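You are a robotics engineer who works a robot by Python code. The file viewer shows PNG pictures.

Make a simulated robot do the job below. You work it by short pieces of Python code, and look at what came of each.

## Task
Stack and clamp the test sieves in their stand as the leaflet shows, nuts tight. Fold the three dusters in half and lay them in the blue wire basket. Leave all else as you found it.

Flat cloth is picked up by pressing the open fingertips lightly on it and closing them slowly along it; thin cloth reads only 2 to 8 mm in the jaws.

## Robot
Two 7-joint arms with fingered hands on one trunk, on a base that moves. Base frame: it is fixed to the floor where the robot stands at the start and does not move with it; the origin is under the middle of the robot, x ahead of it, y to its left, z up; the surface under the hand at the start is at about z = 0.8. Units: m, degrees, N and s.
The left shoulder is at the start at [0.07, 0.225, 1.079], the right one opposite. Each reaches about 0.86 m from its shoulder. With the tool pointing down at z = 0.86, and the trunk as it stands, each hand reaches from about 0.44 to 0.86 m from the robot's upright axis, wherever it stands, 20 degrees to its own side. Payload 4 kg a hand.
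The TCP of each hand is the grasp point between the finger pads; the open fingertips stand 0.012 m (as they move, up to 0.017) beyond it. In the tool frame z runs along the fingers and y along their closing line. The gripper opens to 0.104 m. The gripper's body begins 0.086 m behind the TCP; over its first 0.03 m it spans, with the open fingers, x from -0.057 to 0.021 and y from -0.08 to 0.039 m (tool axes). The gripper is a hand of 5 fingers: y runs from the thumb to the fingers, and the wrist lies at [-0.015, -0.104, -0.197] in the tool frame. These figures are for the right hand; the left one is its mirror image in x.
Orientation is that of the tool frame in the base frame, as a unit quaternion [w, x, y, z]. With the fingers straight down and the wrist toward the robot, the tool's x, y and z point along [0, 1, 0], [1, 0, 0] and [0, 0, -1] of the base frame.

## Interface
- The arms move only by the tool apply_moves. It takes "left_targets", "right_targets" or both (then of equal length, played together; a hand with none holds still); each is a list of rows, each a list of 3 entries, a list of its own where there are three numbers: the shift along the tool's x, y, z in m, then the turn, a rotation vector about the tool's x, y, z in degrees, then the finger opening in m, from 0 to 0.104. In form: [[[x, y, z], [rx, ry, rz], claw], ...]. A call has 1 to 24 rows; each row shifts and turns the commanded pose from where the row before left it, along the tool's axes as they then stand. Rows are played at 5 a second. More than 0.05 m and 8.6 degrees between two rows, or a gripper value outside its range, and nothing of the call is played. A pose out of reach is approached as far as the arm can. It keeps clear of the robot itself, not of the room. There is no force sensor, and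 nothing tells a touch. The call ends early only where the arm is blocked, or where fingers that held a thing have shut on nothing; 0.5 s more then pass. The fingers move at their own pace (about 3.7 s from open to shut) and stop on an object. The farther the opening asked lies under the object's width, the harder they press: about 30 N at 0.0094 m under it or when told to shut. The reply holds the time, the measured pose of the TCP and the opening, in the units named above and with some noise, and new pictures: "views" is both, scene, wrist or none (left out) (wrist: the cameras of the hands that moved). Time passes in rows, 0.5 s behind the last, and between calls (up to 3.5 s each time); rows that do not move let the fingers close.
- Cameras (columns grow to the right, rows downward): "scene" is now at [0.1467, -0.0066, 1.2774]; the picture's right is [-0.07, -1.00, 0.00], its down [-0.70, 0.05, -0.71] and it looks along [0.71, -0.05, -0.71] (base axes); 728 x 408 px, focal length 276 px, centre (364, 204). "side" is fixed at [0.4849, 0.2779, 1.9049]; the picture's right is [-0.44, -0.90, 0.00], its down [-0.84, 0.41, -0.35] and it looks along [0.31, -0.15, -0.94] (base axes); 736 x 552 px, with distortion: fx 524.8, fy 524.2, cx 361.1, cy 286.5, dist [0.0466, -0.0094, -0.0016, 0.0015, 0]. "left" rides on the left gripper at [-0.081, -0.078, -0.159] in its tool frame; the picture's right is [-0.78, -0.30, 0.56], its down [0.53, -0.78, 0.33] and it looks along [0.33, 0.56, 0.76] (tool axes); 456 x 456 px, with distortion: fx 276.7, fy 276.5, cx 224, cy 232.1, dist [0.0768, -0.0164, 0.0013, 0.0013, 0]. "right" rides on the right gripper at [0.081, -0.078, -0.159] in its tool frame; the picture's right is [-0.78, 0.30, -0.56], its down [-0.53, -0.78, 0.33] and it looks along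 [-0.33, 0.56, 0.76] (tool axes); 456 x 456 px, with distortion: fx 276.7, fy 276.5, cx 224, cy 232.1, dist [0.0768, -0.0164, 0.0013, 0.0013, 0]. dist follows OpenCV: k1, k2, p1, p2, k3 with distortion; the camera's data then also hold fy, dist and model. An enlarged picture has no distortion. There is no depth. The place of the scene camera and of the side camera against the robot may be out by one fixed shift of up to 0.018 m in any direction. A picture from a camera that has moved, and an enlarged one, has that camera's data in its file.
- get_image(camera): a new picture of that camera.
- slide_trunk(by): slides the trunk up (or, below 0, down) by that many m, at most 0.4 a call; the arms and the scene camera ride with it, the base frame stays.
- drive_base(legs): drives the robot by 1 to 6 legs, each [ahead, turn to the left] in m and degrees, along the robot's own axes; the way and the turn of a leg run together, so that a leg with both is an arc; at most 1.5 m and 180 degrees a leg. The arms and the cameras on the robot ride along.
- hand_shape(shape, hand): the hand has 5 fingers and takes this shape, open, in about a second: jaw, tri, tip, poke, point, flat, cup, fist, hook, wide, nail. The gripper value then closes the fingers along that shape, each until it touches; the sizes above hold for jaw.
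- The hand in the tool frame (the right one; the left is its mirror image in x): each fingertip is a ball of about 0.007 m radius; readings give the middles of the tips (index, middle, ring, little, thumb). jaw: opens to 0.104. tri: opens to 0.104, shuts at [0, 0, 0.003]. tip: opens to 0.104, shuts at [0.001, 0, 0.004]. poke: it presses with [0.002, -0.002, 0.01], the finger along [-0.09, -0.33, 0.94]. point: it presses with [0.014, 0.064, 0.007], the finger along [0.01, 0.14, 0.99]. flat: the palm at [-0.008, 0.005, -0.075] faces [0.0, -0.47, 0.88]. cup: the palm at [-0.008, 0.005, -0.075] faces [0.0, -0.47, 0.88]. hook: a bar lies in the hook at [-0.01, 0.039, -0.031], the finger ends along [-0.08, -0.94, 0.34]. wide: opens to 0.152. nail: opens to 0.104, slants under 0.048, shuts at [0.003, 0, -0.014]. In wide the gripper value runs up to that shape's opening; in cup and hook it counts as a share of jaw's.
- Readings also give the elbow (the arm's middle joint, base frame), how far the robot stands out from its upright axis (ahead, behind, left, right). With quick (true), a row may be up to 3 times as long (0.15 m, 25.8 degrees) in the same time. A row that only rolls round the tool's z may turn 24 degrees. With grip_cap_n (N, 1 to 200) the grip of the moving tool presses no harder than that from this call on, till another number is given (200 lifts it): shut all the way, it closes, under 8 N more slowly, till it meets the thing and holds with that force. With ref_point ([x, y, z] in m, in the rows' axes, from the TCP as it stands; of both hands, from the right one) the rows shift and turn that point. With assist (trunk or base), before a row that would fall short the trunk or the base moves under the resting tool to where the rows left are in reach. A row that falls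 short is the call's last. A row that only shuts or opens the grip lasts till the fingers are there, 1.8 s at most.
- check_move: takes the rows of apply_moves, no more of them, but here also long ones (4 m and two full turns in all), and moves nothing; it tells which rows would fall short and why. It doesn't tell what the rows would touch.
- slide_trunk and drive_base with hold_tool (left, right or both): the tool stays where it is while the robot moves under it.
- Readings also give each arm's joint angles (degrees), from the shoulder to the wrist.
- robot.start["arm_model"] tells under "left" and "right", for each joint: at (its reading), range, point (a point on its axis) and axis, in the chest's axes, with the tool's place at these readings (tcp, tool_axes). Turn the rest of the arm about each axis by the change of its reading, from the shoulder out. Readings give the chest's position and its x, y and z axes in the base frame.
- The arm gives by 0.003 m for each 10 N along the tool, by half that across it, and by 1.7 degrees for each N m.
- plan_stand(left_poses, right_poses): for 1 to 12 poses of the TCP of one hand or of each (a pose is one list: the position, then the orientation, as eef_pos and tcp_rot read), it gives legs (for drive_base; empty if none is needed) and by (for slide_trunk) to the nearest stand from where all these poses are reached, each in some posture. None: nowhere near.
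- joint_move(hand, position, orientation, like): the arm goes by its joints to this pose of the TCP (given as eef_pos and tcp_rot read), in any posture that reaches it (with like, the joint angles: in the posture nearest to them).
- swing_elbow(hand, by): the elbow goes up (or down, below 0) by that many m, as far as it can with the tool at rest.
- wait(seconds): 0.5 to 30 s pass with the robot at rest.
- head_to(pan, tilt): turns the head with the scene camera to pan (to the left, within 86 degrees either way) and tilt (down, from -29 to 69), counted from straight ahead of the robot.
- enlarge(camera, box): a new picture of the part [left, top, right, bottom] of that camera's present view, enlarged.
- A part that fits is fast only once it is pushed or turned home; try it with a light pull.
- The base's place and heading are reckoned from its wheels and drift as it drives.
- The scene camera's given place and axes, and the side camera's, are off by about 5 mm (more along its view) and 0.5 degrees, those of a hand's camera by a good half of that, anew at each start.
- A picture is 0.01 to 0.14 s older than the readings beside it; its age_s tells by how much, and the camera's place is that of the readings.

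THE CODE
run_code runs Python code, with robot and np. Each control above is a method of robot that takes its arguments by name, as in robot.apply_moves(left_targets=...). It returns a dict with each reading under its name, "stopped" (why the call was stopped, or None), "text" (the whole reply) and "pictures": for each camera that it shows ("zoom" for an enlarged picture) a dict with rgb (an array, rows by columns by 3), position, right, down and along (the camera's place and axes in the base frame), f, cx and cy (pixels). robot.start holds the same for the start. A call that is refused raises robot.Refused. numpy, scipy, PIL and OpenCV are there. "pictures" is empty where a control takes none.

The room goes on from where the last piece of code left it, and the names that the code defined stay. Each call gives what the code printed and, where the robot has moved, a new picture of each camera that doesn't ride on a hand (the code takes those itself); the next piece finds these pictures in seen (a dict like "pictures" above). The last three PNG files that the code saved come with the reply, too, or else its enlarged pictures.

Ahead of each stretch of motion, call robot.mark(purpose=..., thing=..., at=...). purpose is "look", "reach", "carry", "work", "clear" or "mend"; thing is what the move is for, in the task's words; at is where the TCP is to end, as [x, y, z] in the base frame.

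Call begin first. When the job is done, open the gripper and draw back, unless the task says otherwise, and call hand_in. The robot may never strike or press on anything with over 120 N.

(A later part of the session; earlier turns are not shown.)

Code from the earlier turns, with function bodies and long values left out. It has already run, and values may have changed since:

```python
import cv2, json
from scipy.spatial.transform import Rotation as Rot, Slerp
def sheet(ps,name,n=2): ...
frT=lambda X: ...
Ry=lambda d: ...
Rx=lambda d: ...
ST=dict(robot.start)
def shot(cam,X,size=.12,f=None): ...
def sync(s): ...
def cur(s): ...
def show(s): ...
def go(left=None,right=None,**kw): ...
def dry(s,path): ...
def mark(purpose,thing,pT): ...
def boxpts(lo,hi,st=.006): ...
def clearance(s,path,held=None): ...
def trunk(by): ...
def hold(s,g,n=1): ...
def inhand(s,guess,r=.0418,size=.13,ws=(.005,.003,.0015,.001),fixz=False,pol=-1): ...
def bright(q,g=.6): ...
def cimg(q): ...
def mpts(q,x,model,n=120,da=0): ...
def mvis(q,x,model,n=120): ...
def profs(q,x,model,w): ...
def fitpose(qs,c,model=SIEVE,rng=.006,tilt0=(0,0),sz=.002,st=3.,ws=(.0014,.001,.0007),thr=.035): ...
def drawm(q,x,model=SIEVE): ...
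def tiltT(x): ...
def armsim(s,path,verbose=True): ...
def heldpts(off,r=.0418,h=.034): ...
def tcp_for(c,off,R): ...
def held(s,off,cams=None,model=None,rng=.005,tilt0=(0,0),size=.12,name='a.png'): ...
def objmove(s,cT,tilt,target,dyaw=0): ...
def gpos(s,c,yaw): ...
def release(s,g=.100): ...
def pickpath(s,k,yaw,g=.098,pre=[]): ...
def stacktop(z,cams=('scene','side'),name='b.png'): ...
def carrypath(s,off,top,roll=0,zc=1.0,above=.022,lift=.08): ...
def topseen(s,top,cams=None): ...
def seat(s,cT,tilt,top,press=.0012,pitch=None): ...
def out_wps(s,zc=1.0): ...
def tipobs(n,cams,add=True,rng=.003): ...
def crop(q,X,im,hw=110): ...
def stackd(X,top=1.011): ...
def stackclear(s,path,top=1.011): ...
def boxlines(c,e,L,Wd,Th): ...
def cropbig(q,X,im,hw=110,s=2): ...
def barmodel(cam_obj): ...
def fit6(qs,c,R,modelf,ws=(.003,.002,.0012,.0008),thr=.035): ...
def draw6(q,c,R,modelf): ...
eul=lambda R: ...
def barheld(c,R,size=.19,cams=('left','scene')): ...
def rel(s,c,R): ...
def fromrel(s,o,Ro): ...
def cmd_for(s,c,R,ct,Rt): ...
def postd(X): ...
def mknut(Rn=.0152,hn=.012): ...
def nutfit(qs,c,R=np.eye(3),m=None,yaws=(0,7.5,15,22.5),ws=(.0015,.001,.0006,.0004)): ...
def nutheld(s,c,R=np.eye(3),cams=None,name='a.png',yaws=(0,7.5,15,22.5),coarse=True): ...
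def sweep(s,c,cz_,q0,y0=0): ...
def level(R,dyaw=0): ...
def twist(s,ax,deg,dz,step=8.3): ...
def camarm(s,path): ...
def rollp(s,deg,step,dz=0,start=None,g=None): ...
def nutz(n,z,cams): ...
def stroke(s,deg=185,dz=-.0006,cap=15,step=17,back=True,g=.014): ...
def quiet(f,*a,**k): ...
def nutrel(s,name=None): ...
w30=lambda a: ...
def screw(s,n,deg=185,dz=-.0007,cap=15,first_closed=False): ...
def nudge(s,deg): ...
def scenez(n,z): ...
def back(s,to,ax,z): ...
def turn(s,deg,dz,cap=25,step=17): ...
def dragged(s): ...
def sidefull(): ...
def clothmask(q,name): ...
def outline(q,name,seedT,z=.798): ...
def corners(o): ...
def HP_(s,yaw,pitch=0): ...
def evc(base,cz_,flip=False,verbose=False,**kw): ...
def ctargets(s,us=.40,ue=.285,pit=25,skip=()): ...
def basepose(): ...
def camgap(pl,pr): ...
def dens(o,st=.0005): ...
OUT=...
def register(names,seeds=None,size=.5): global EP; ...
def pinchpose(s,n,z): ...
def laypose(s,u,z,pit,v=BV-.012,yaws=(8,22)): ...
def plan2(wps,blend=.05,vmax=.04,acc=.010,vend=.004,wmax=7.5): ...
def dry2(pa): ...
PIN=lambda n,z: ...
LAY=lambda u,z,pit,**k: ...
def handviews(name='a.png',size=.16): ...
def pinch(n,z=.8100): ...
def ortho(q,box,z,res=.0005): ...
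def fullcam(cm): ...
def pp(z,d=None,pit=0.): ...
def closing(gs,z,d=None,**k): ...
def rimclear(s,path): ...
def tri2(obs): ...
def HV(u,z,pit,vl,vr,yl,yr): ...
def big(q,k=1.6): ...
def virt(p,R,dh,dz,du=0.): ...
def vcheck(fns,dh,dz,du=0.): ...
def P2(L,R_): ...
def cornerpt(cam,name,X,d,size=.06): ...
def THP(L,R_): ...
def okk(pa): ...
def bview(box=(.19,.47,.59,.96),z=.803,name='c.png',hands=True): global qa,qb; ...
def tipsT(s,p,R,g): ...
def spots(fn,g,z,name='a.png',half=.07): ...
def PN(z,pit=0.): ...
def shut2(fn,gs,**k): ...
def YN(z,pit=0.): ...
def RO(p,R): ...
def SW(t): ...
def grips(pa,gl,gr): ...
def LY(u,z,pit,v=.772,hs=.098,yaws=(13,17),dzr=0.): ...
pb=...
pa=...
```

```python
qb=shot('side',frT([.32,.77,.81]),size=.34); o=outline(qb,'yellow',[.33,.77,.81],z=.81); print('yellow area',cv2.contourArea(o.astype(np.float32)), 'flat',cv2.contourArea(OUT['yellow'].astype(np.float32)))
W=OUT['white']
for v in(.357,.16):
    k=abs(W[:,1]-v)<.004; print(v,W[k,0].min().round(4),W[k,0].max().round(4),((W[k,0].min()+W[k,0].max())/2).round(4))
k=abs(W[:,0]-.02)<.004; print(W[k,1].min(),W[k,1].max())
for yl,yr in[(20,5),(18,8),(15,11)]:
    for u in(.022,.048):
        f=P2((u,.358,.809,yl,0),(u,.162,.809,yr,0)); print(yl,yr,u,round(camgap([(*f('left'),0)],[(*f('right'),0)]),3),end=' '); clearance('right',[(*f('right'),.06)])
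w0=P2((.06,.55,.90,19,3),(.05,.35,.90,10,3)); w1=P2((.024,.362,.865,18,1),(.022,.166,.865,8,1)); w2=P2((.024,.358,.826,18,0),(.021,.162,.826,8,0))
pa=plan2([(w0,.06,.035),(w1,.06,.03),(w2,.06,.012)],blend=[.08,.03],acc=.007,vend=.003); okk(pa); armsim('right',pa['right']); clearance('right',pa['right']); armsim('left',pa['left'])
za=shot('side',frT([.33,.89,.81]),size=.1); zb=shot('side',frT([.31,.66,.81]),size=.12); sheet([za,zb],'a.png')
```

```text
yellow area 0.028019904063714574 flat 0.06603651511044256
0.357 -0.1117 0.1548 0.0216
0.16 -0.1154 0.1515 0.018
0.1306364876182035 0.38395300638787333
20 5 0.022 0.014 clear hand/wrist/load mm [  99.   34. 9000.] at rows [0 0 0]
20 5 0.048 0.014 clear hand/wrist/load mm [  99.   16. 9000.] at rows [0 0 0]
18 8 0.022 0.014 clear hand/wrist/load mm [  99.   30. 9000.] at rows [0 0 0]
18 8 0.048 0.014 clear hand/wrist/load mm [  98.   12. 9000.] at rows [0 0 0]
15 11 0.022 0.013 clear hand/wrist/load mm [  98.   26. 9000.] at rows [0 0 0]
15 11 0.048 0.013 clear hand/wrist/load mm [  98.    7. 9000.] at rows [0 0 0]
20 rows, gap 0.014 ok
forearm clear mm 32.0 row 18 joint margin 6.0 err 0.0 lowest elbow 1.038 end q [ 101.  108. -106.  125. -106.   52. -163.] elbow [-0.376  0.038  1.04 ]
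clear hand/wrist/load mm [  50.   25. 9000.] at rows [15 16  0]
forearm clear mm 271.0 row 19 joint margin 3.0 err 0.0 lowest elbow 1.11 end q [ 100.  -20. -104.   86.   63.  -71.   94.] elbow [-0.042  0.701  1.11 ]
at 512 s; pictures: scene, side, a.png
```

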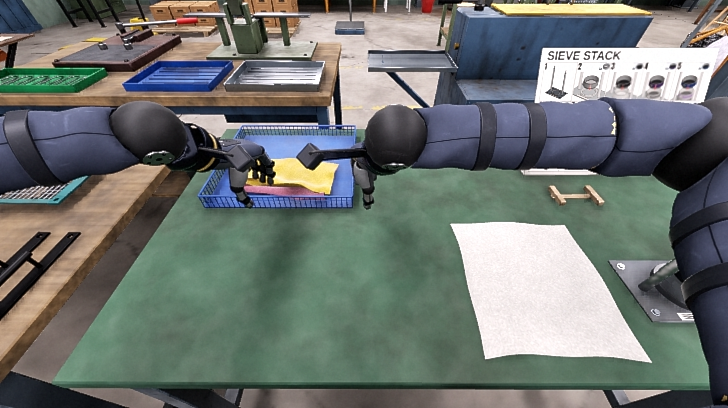

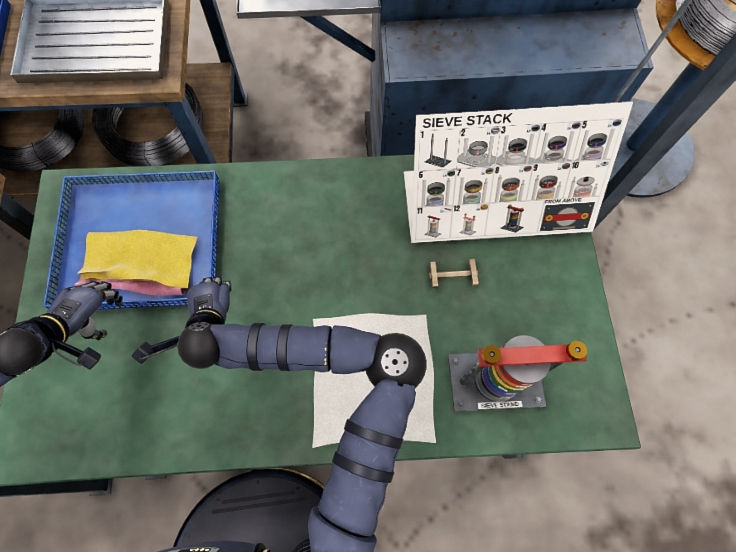

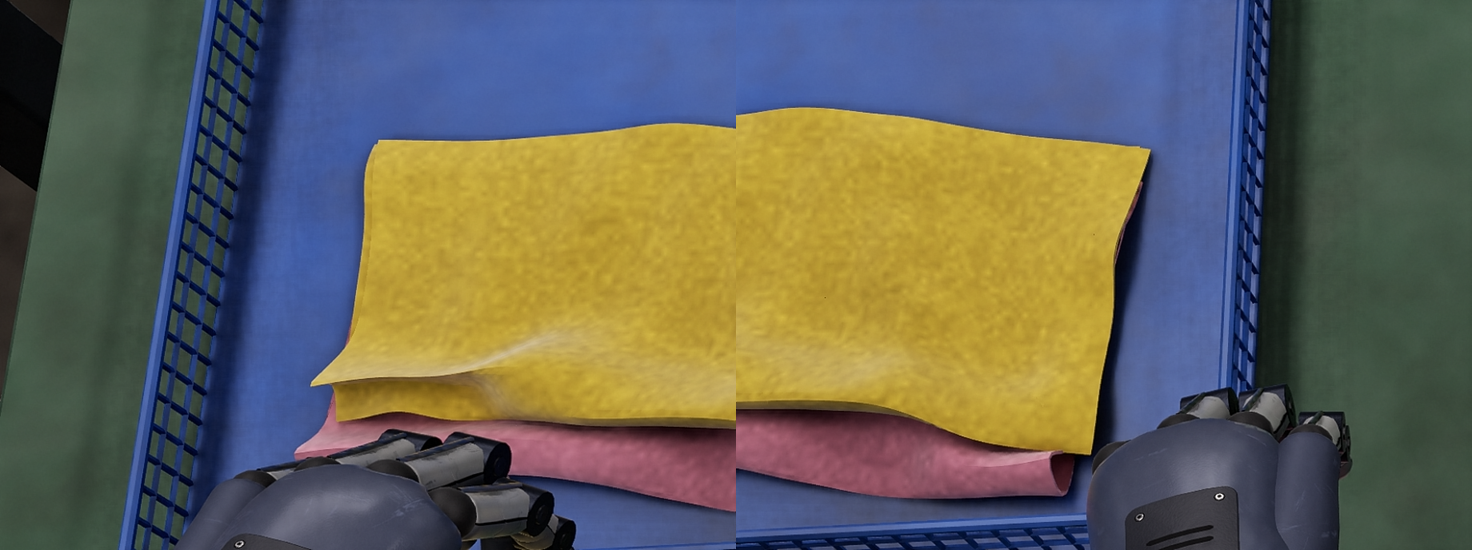

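```python
RLw=Rx(-2.5)@HP_('left',18,0); RRw=HP_('right',5,0)
def WN(z,dl=0.,dr=None):
    dr=dl if dr is None else dr
    return lambda s:(np.array([.025+dl,.358,z]),RLw) if s=='left' else (np.array([.021+dr,.164,z]),RRw)
w0=P2((.06,.55,.90,19,3),(.05,.35,.90,9,3)); w1=lambda s:(WN(.865)(s)[0]+[0,.006,0],WN(.865)(s)[1])
pa=plan2([(w0,.06,.035),(w1,.06,.03),(WN(.826),.06,.012)],blend=[.08,.03],acc=.007,vend=.003); armsim('right',pa['right']); clearance('right',pa['right'])
pb=plan2([(w0,.06,.035),(w1,.06,.03),(WN(.809),.06,.012),(WN(.809,.026),.06,.012)],blend=0)
if okk(pa) and okk(pb):
    mark('reach','white duster',[.025,.358,.809]); go(**pa); spots(WN(.809),.06,.799)
```

```text
forearm clear mm 37.0 row 18 joint margin 6.0 err 0.0 lowest elbow 1.039 end q [ 101.  107. -106.  126. -109.   52. -157.] elbow [-0.374  0.037  1.04 ]
clear hand/wrist/load mm [  52.   30. 9000.] at rows [15 16  0]
20 rows, gap 0.015 ok
23 rows, gap 0.015 ok
left at [0.0235 0.3578 0.8258] [-18.1  -0.5  -2.2] off mm [-1.5 -0.2 -0.2] w 0.0587 elbow [-0.033  0.721  1.027] q [84.0, -16.3, -92.2, 88.0, 47.0, -83.0, 85.6] chest 1.0603
right at [0.0192 0.1649 0.8246] [ 5.1 -0.2  0.3] off mm [-1.8  0.9 -1.4] w 0.0585 elbow [-0.377  0.038  1.045] q [97.8, 107.7, -104.0, 126.2, -109.3, 51.0, -156.9] chest 1.0603
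at 516 s; pictures: scene, side, a.png
```

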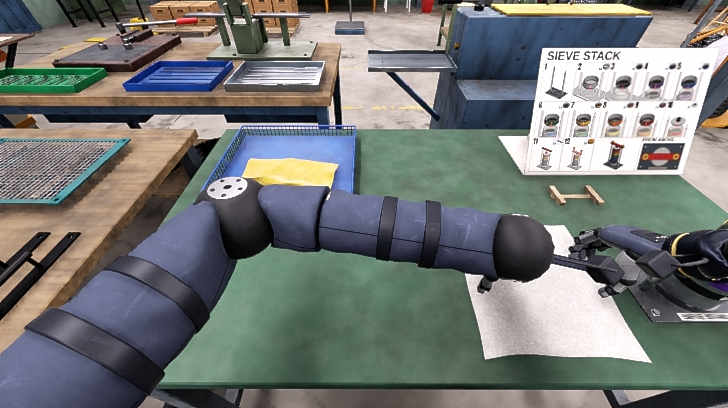

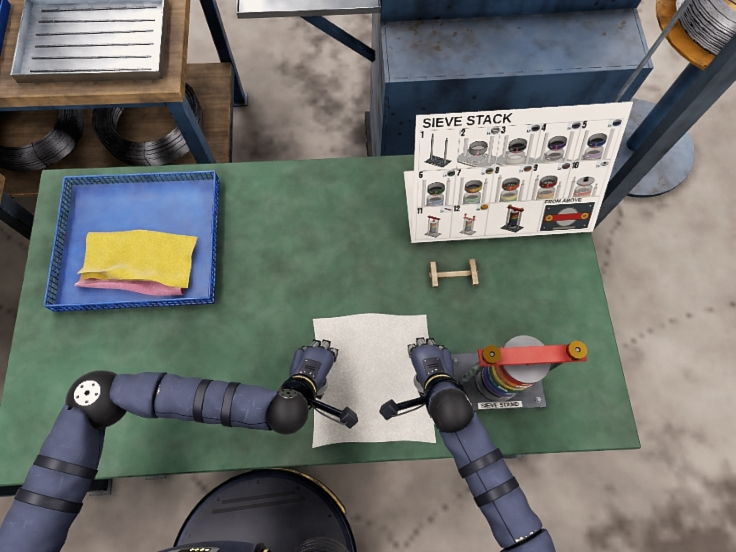

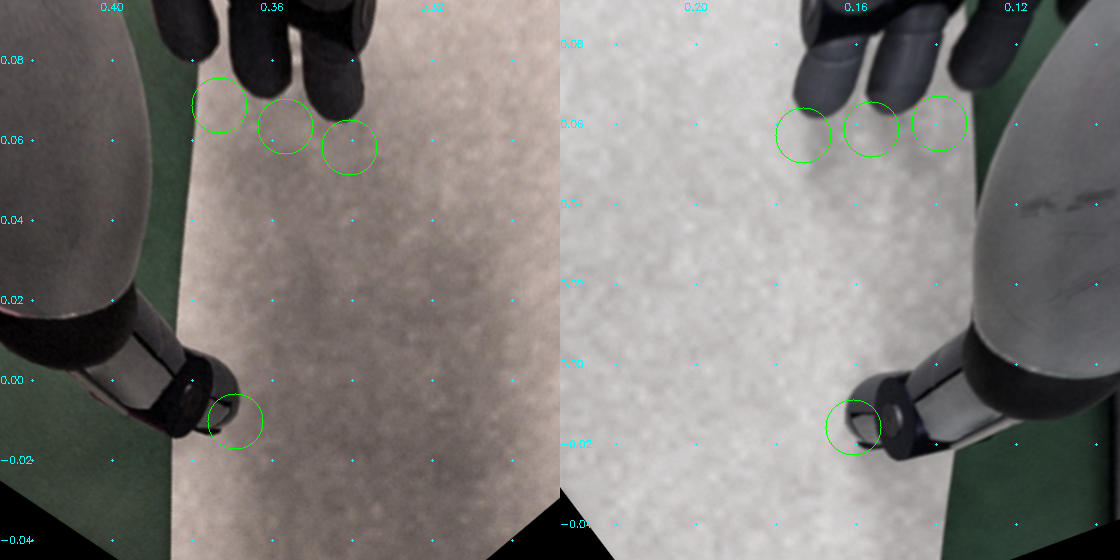

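```python
def WZ(dz,d): return lambda s:(WN(.809+dz+(-.0002 if s=='left' else .0008),d)(s))
pa=plan2([(WZ(0,0),.06,.005)],acc=.005,vend=.002)
gs=[.056,.052,.048,.044,.04,.036,.032]
for s in pa: pa[s]+=[(*WZ(0,.42*(.06-g))(s),g) for g in gs]
go(**pa,grip_cap_n=10); print(ST['left_fingertips'],ST['right_fingertips']); handviews('b.png',.12)
def wview():
    qb=shot('side',frT([.02,.26,.8]),size=.36); qa=shot('scene',frT([.02,.26,.8]),size=.36); sheet([ortho(q,(-.14,.17,.10,.42),.799,res=.0006) for q in(qa,qb)],'a.png',2)
wview()
```

```text
left at [0.0352 0.3568 0.8112] [-18.4  -0.9  -2.4] off mm [-1.6 -1.2  2.4] w 0.0281 elbow [-0.036  0.722  1.004] q [79.6, -16.1, -91.2, 85.7, 42.8, -82.5, 82.4] chest 1.0603
right at [0.0316 0.166  0.8115] [ 5.  -0.4  0.1] off mm [-1.1  2.   1.7] w 0.0274 elbow [-0.361  0.035  1.048] q [96.5, 104.9, -105.8, 124.0, -111.6, 48.1, -154.7] chest 1.0603
[[-0.0066, 0.019, 0.0031], [0.0104, 0.0227, 0.0033], [0.0277, 0.0175, 0.0001], [0.0437, 0.0204, -0.0121], [-0.0011, -0.0121, 0.0008]] [[0.0065, 0.0169, 0.0034], [-0.0107, 0.0202, 0.002], [-0.0283, 0.0168, 0.0006], [-0.0429, 0.0191, -0.0122], [0.0015, -0.0155, 0.0012]]
at 519 s; pictures: scene, side, b.png, a.png
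```

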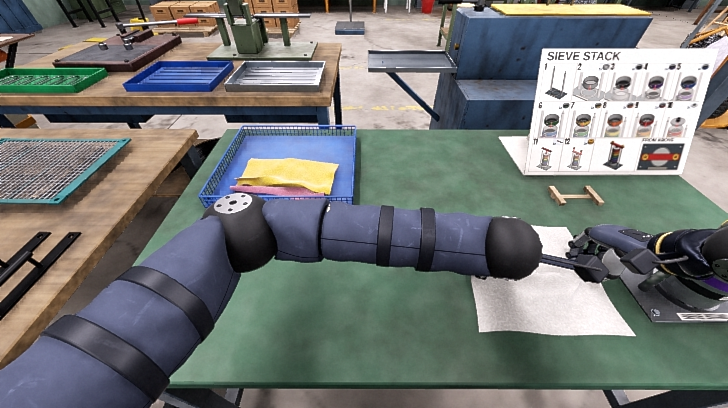

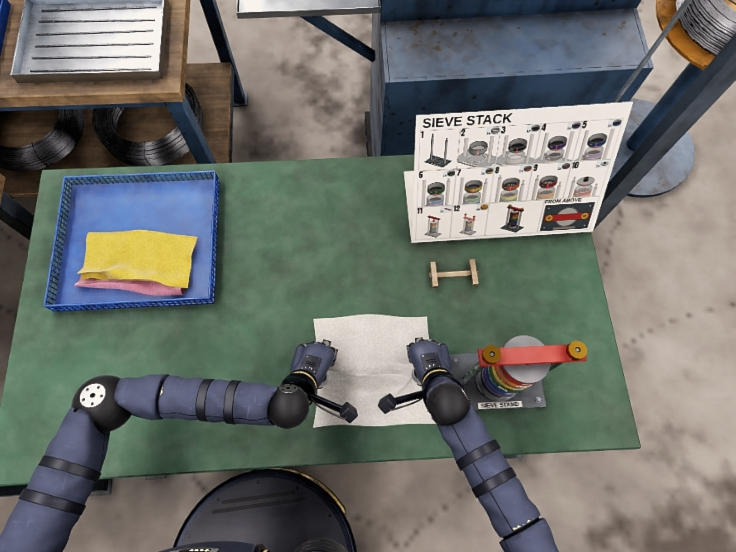

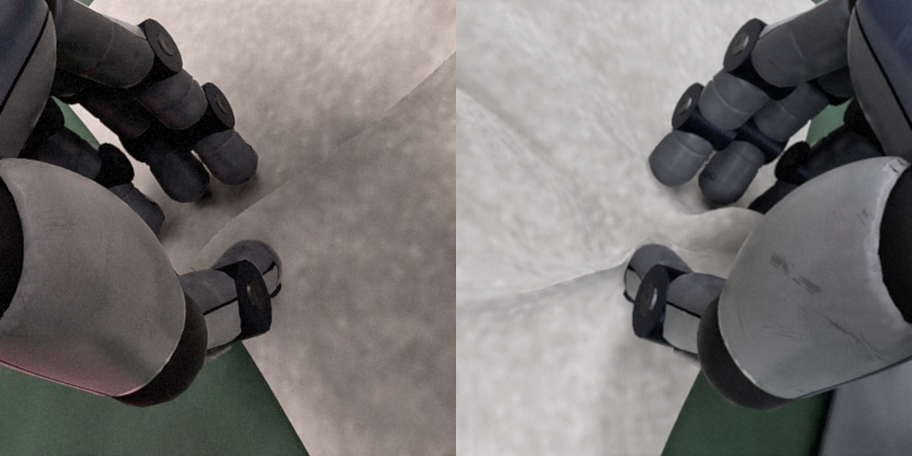

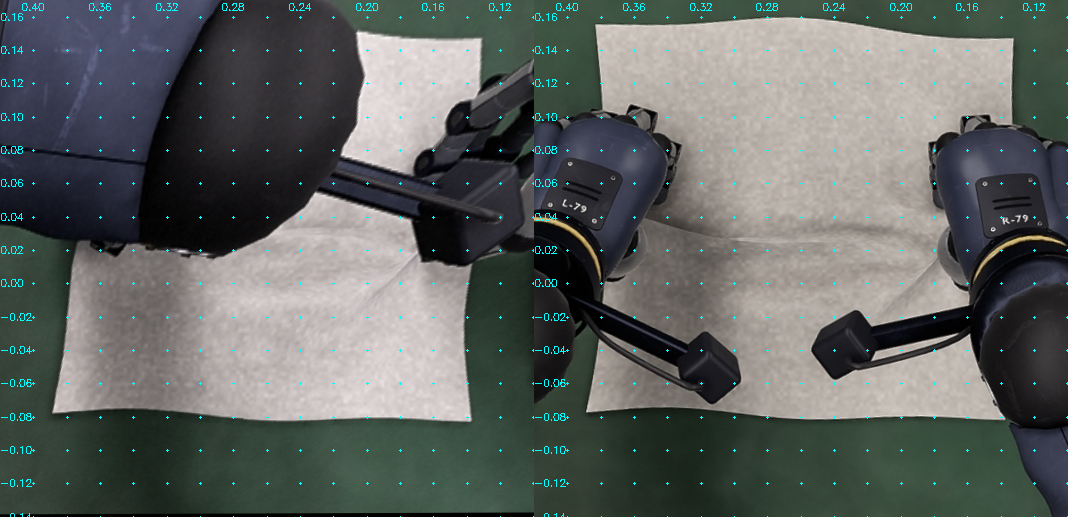

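```python
gs=[.028,.024,.02,.016,.012,.008,.002,.002]
pa={s:[(*WZ(-.0006*min(i/2,1),.0118+.0004*i)(s),g) for i,g in enumerate(gs)] for s in('left','right')}
go(**pa); print(ST['left_fingertips'],ST['right_fingertips']); handviews('b.png',.10); wview()
```

```text
left at [0.0387 0.3564 0.8112] [-18.4  -1.1  -2.4] off mm [-0.9 -1.6  3. ] w 0.0155 elbow [-0.036  0.722  1.004] q [79.6, -16.1, -91.1, 85.0, 42.8, -82.1, 82.0] chest 1.0603
right at [0.0331 0.166  0.8116] [ 5.  -0.3  0.2] off mm [-2.5  2.   2.4] w 0.0146 elbow [-0.359  0.035  1.048] q [96.4, 104.5, -105.7, 123.8, -111.6, 48.2, -154.5] chest 1.0603
[[-0.0063, 0.0103, 0.0018], [0.0109, 0.0171, 0.0032], [0.0276, 0.011, -0.0007], [0.0413, 0.013, -0.0118], [-0.0011, -0.0014, -0.0008]] [[0.0066, 0.0107, 0.0025], [-0.011, 0.0146, 0.0029], [-0.0282, 0.0096, -0.0003], [-0.0419, 0.0118, -0.0118], [0.0011, -0.0057, -0.0001]]
at 522 s; pictures: scene, side, b.png, a.png
```

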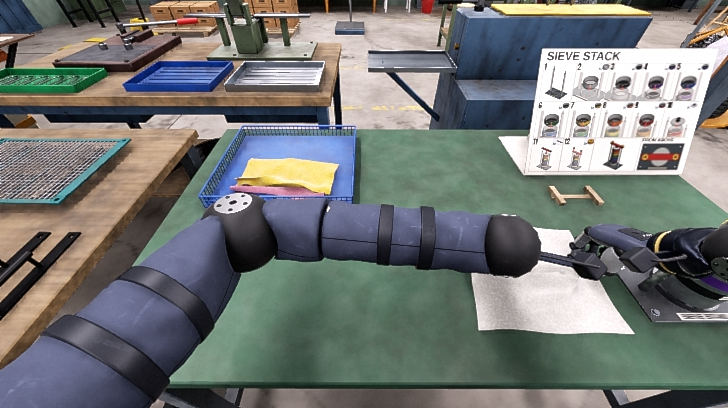

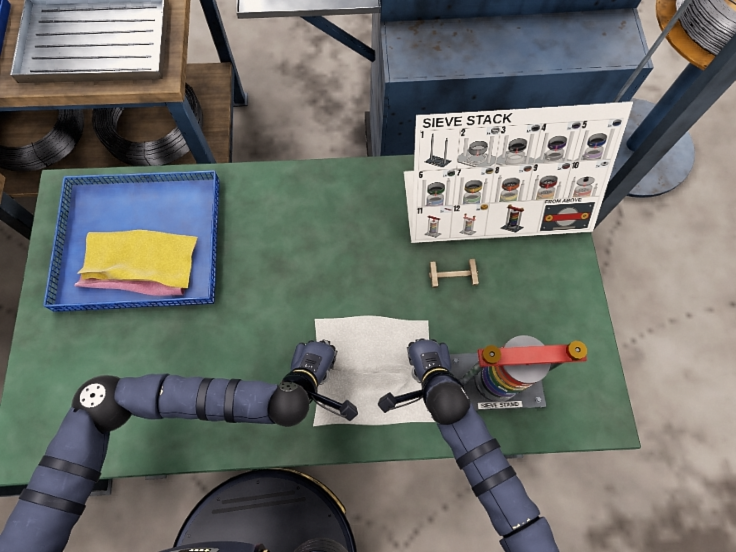

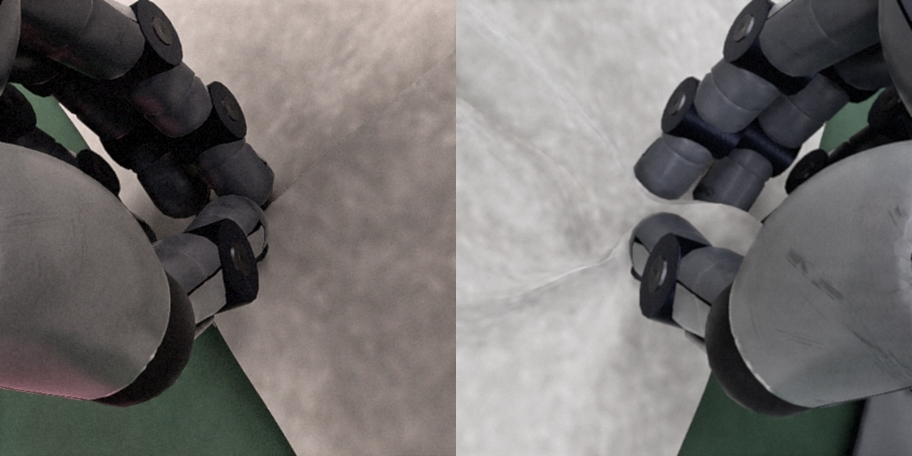

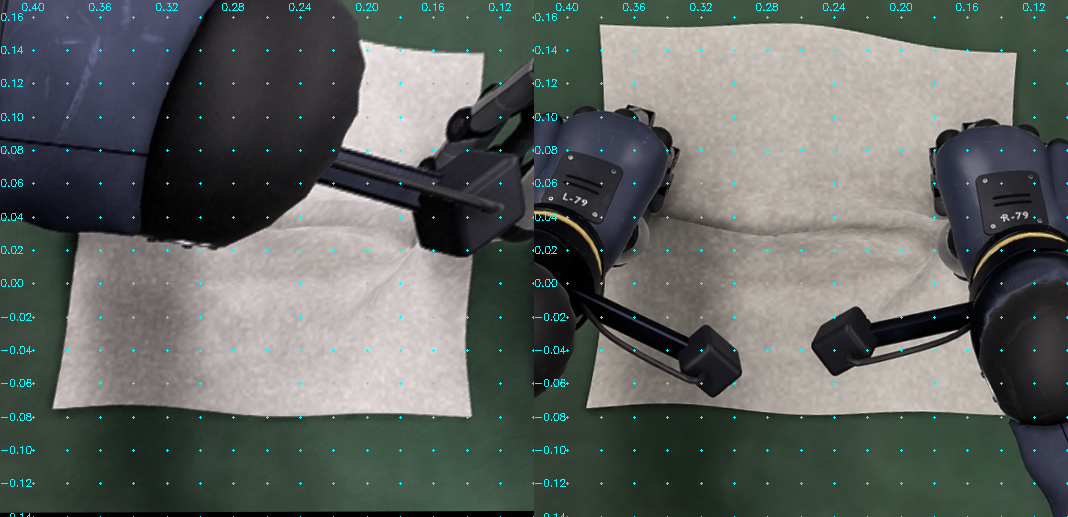

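```python
def WO(du,dv,z,pit=0.):
    def f(s):
        p,R=WZ(0,.0146)(s); return np.array([p[0]+du,p[1]+dv,z]),Ry(-pit)@R
    return f
pa=plan2([(WO(0,0,.82),.002,.004),(WO(0,.008,.845),.002,.008)],blend=.005,acc=.003,vend=.003); clearance('right',pa['right'])
if okk(pa): mark('work','white duster',[.05,.45,.96]); go(**pa); print(ST['left_fingertips'],ST['right_fingertips']); handviews('b.png',.13); wview()
```

```text
clear hand/wrist/load mm [  65.   22. 9000.] at rows [7 3 0]
8 rows, gap 0.015 ok
STOPPED stopped in row 6 (left hand): the held thing left the tool; the commanded pose is now the measured one
t: 523.2
left_eef_pos: [0.692, 0.2289, 0.8319]
left_tcp_rot: [0.013, 0.915, 0.403, -0.015]
left_gripper_width: 0.0
left_shape: jaw
left_fingertips: [[-0.0062, 0.0061, 0.0052], [0.0112, 0.0065, 0.004], [0.0282, 0.0033, 0.0003], [0.0435, 0.0065, -0.0114], [0.0002, -0.0055, 0.004]]
left_joint angles: [81.3, -15.5, -88.6, 86.6, 44.7, -84.4, 81.1]
left_elbow: [0.777, 0.591, 1.013]
right_eef_pos: [0.608, 0.0552, 0.8307]
right_tcp_rot: [-0.002, 0.817, 0.577, 0.001]
right_gripper_width: 0.0103
right_shape: jaw
right_fingertips: [[0.0055, 0.0105, 0.0022], [-0.0111, 0.0114, 0.0031], [-0.0287, 0.0092, -0.0006], [-0.0418, 0.0112, -0.0118], [0.0014, -0.004, -0.0001]]
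right_joint angles: [99.9, 104.8, -10
left at [0.0382 0.3615 0.8319] [-18.1  -0.7  -2.2] off mm [ -1.4  -4.5 -13.1] w 0.0 elbow [-0.034  0.726  1.013] q [81.3, -15.5, -88.6, 86.6, 44.7, -84.4, 81.1] chest 1.0602
right at [0.0332 0.1686 0.8307] [4.8 0.1 0.2] off mm [ -2.4  -3.4 -14.3] w 0.0103 elbow [-0.359  0.035  1.044] q [99.9, 104.8, -104.5, 124.7, -109.2, 52.8, -155.4] chest 1.0602
Traceback (most recent call last):
  File "code164", line 6, in <module>
    if okk(pa): mark('work','white duster',[.05,.45,.96]); go(**pa); print(ST['left_fingertips'],ST['right_fingertips']); handviews('b.png',.13); wview()
                                                           ~~^^^^^^
  File "code21", line 56, in go
    if bad: raise RuntimeError('move ended early')
            ^^^^^^^^^^^^^^^^^^^^^^^^^^^^^^^^^^^^^^
RuntimeError: move ended early
at 524 s; pictures: scene, side
```

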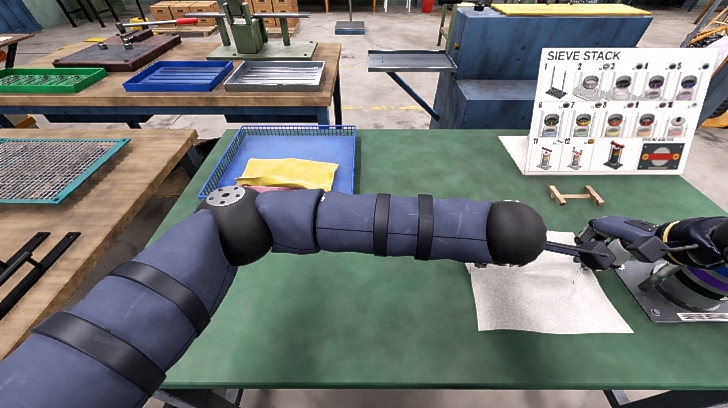

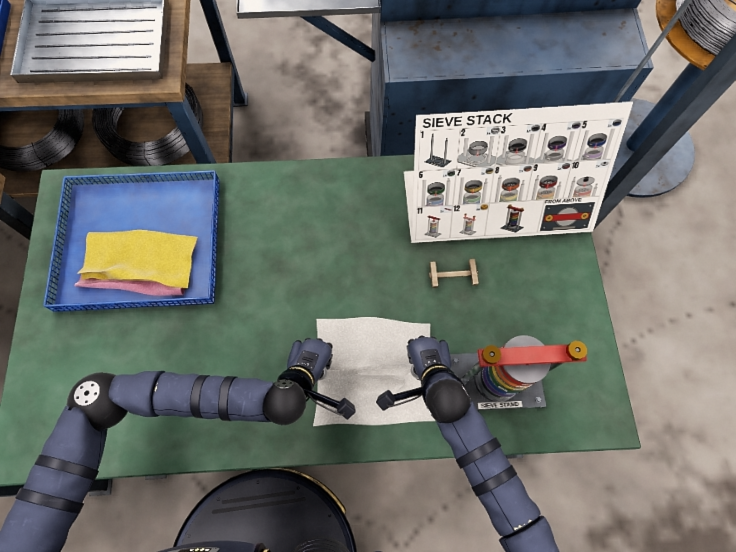

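```python
sync('left'); sync('right'); handviews('b.png',.15); wview()
ql=shot('left',frT([.035,.35,.805]),size=.16); qr=shot('right',frT([.035,.33,.805]),size=.16)
sheet([ortho(q,(-.035,.105,.28,.42),.803,res=.00025) for q in(ql,qr) if q is not None],'c.png',2)
```

```text
at 524 s; pictures: b.png, a.png, c.png
```

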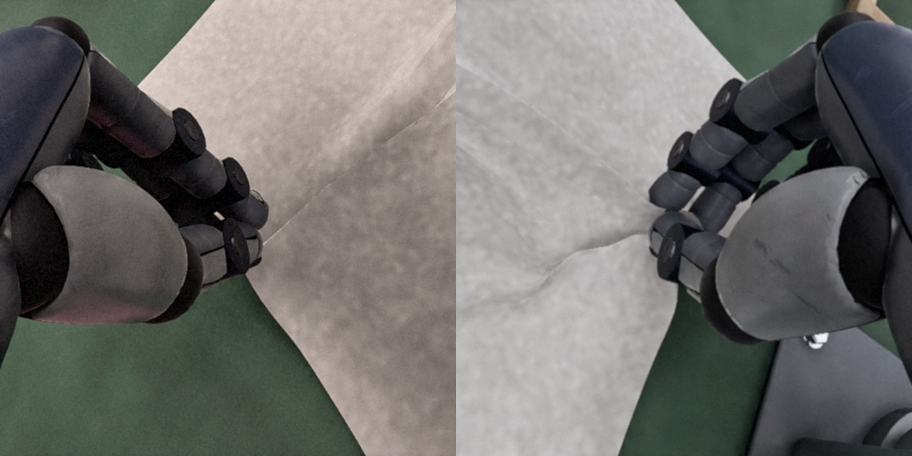

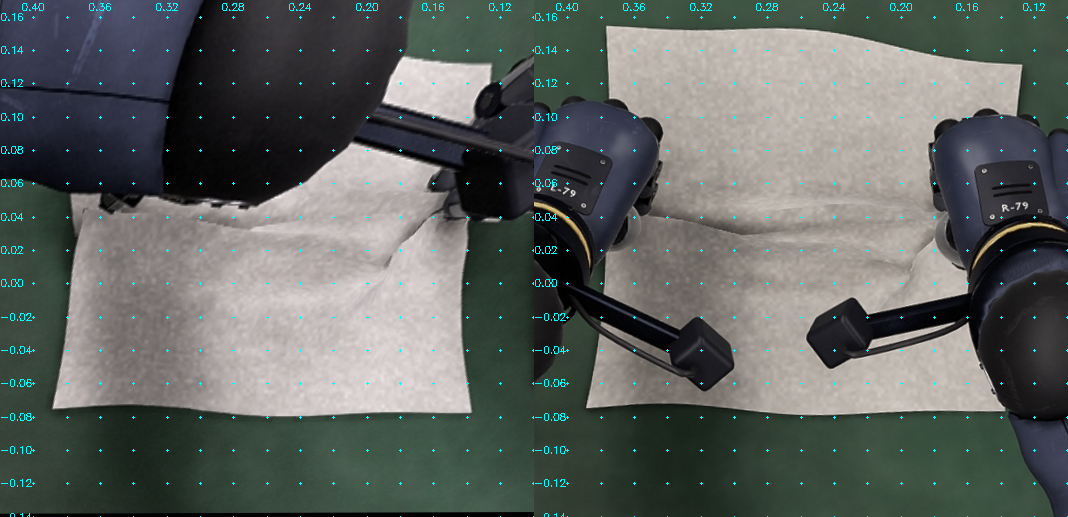

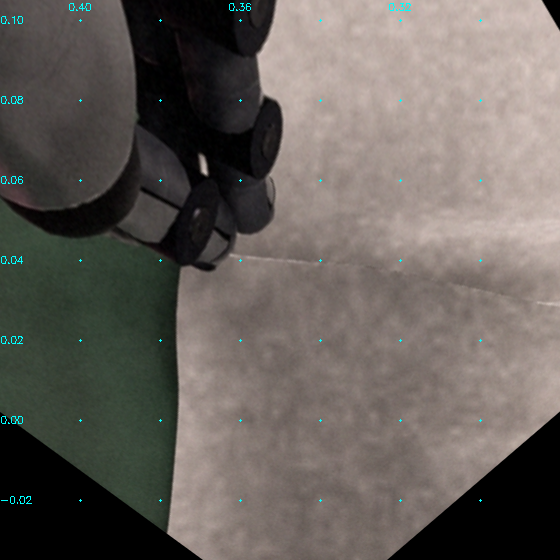

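```python
G=.052; TH=np.array([0,-.0335,.003])
def TL(u,v,z,pit):
    R=Ry(-pit)@Rx(-1.5)@HP_('left',18,0); return np.array([u,v,z])-R@TH,R
p0,R0=cur('left'); pA,RA=TL(.016,.366,.822,6); sl=Slerp([0,1],Rot.from_matrix(np.array([R0,RA])))
pl=[(p0+(pA-p0)*t,sl(t).as_matrix(),float(g)) for t,g in zip(np.linspace(0,1,10)[1:],np.linspace(.008,G,9))]
pl+=[(*TL(.016,.366,z,6),G) for z in(.816,.8115,.8088)]
pl+=[(*TL(u,.366+.06*(.016-u),.8088,pit),G) for u,pit in[(.012,6),(.007,6),(.002,5.5),(-.003,4.5),(-.007,3)]]
print(camgap(pl,hold('right',.002)))
mark('mend','white duster',[.024,.358,.809]); go(left=pl); handviews('b.png',.13); wview()
```

```text
0.008925688226803782
left at [0.0248 0.3566 0.8142] [-18.2  -3.3  -0.8] off mm [ 0.2 -0.5  0.5] w 0.0515 elbow [-0.038  0.718  1.003] q [79.4, -16.9, -91.7, 88.3, 39.9, -85.7, 84.4] chest 1.0603
at 528 s; pictures: scene, side, b.png, a.png
```

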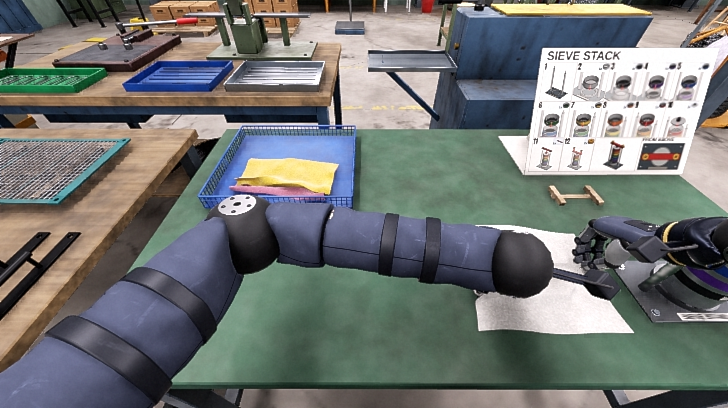

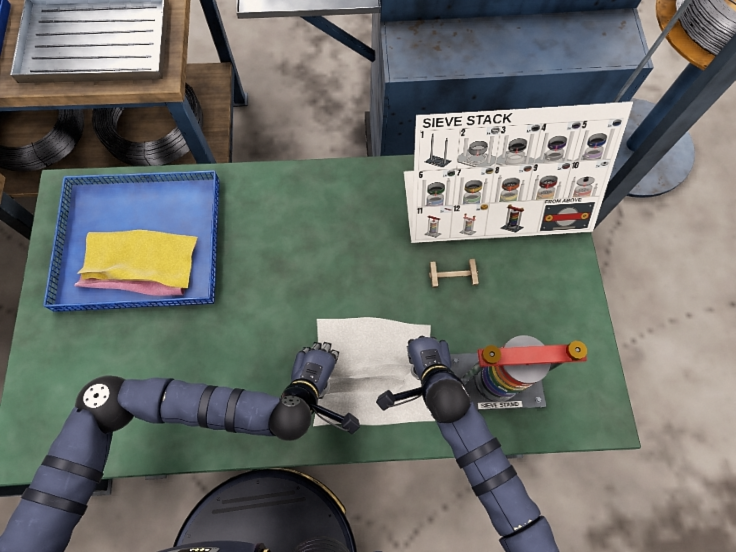

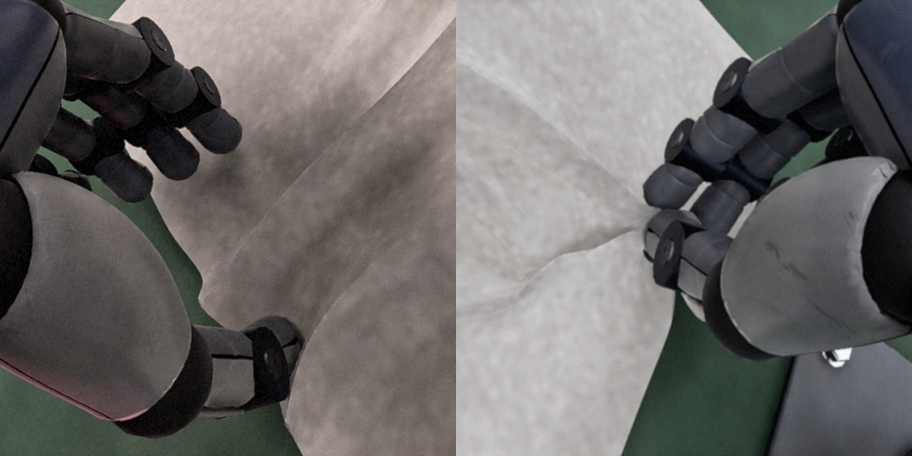

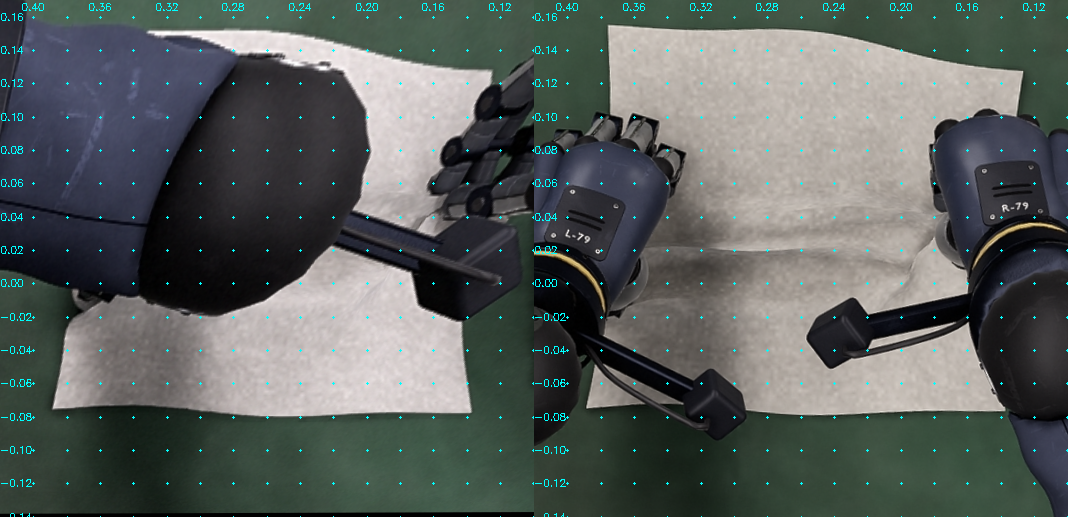

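```python
RL2=Rx(-1.5)@HP_('left',18,0)
pl=[(np.array([.025,.3567,.811]),Ry(-1.5)@RL2,G),(np.array([.025,.3567,.8092]),RL2,G)]
gs=[.048,.044,.04,.036,.032,.028,.024,.02]
pl+=[(np.array([.025-.0002*i,.3567,.8092]),RL2,g) for i,g in enumerate(gs)]
go(left=pl); print(ST['left_fingertips']); handviews('b.png',.11); wview()
```

```text
left at [0.0248 0.3564 0.8114] [-18.4  -0.7  -1.2] off mm [ 1.2 -0.3  2.2] w 0.023 elbow [-0.038  0.718  1.   ] q [78.8, -17.0, -90.6, 86.6, 42.1, -85.2, 82.5] chest 1.0602
[[-0.0058, 0.0117, 0.0024], [0.0109, 0.02, 0.0035], [0.0282, 0.0133, -0.0001], [0.0425, 0.0165, -0.012], [-0.0009, -0.0073, -0.001]]
at 531 s; pictures: scene, side, b.png, a.png
```

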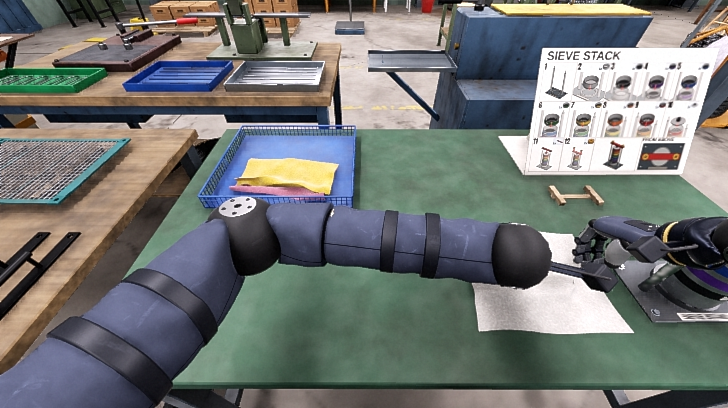

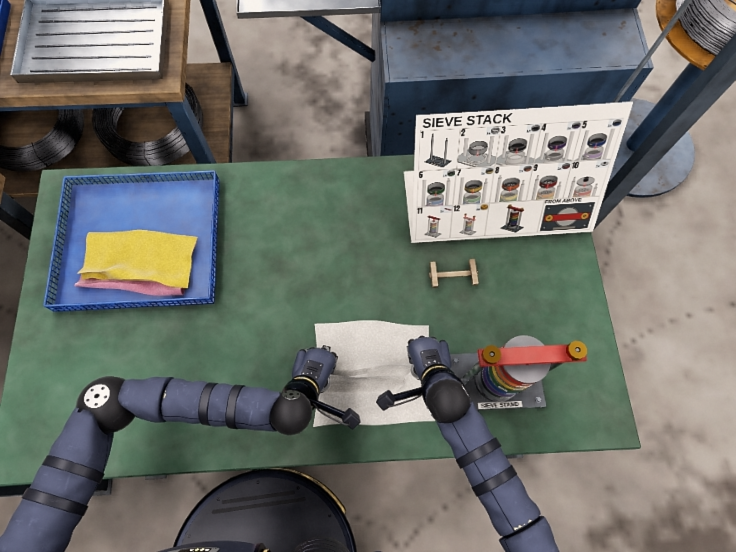

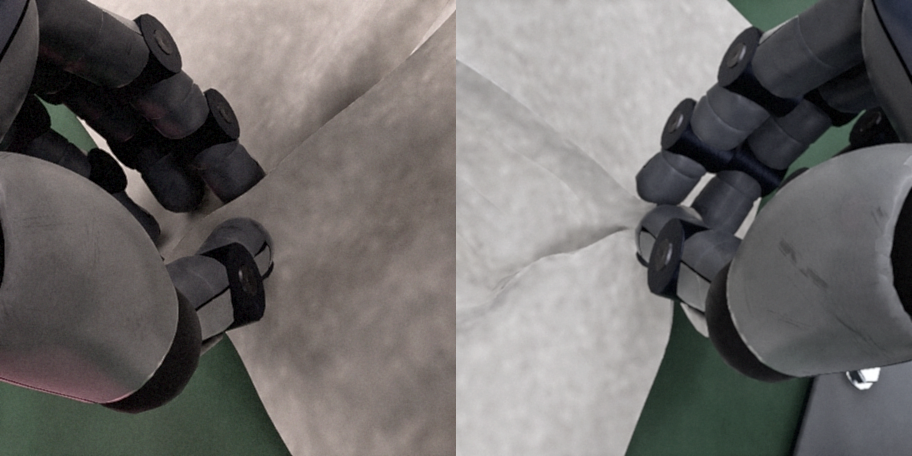

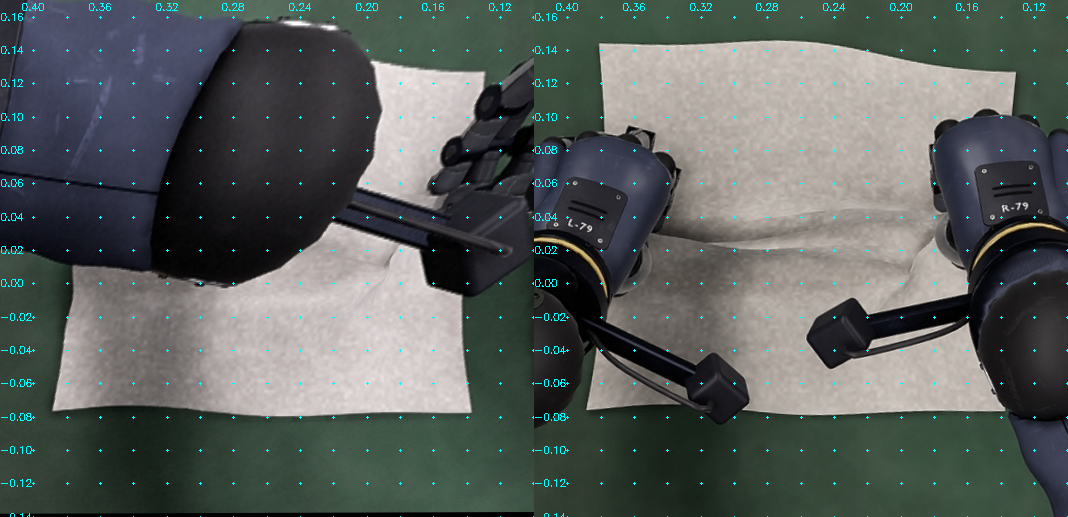

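```python
pl=[(np.array([u,.3567,.8094]),RL2,g) for u,g in[(.022,.016),(.0205,.012),(.0195,.008),(.019,.002),(.019,.002)]]
go(left=pl); print(ST['left_fingertips']); handviews('c.png',.10)
pr0=cur('right')
f1=lambda s:(np.array([.020,.357,.822]),RL2) if s=='left' else (pr0[0],pr0[1])
f2=lambda s:(np.array([.026,.366,.85]),RL2) if s=='left' else (np.array([.031,.176,.85]),pr0[1])
pa=plan2([(f1,.002,.004),(f2,.002,.008)],blend=.005,acc=.003,vend=.003); clearance('right',pa['right'])
if okk(pa): mark('work','white duster',[.05,.45,.96]); go(**pa); print(ST['left_fingertips'],ST['right_fingertips']); handviews('b.png',.13); wview()
```

```text
left at [0.0207 0.3563 0.8119] [-18.1  -0.6  -1.3] off mm [ 1.7 -0.4  2.5] w 0.0164 elbow [-0.039  0.716  1.002] q [79.1, -17.1, -91.0, 87.2, 42.3, -85.6, 83.4] chest 1.061
[[-0.0063, 0.0104, 0.0022], [0.0113, 0.0171, 0.0042], [0.0278, 0.0106, -0.0004], [0.0431, 0.0121, -0.0115], [-0.0017, -0.0054, -0.0001]]
clear hand/wrist/load mm [  62.   24. 9000.] at rows [7 0 0]
8 rows, gap 0.01 ok
left at [0.026  0.3659 0.8499] [-18.3  -0.3  -1.3] off mm [-0.  -0.1 -0.1] w 0.0083 elbow [-0.033  0.726  1.023] q [82.9, -15.6, -87.0, 89.1, 46.3, -88.0, 81.5] chest 1.0605
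right at [0.031  0.176  0.8495] [4.8 0.  0.2] off mm [-0.   0.  -0.5] w 0.0061 elbow [-0.359  0.035  1.045] q [100.6, 104.8, -101.4, 126.3, -107.6, 56.4, -154.6] chest 1.0605
[[-0.0058, 0.0099, 0.0027], [0.0108, 0.0088, 0.0021], [0.0273, 0.006, 0.0007], [0.0423, 0.0083, -0.0117], [-0.0008, -0.004, 0.0001]] [[0.0053, 0.0098, 0.0035], [-0.0115, 0.0077, 0.0031], [-0.028, 0.0062, -0.0001], [-0.0437, 0.0073, -0.0121], [-0.0002, -0.0035, 0.0011]]
at 534 s; pictures: scene, side, c.png, b.png, a.png
```

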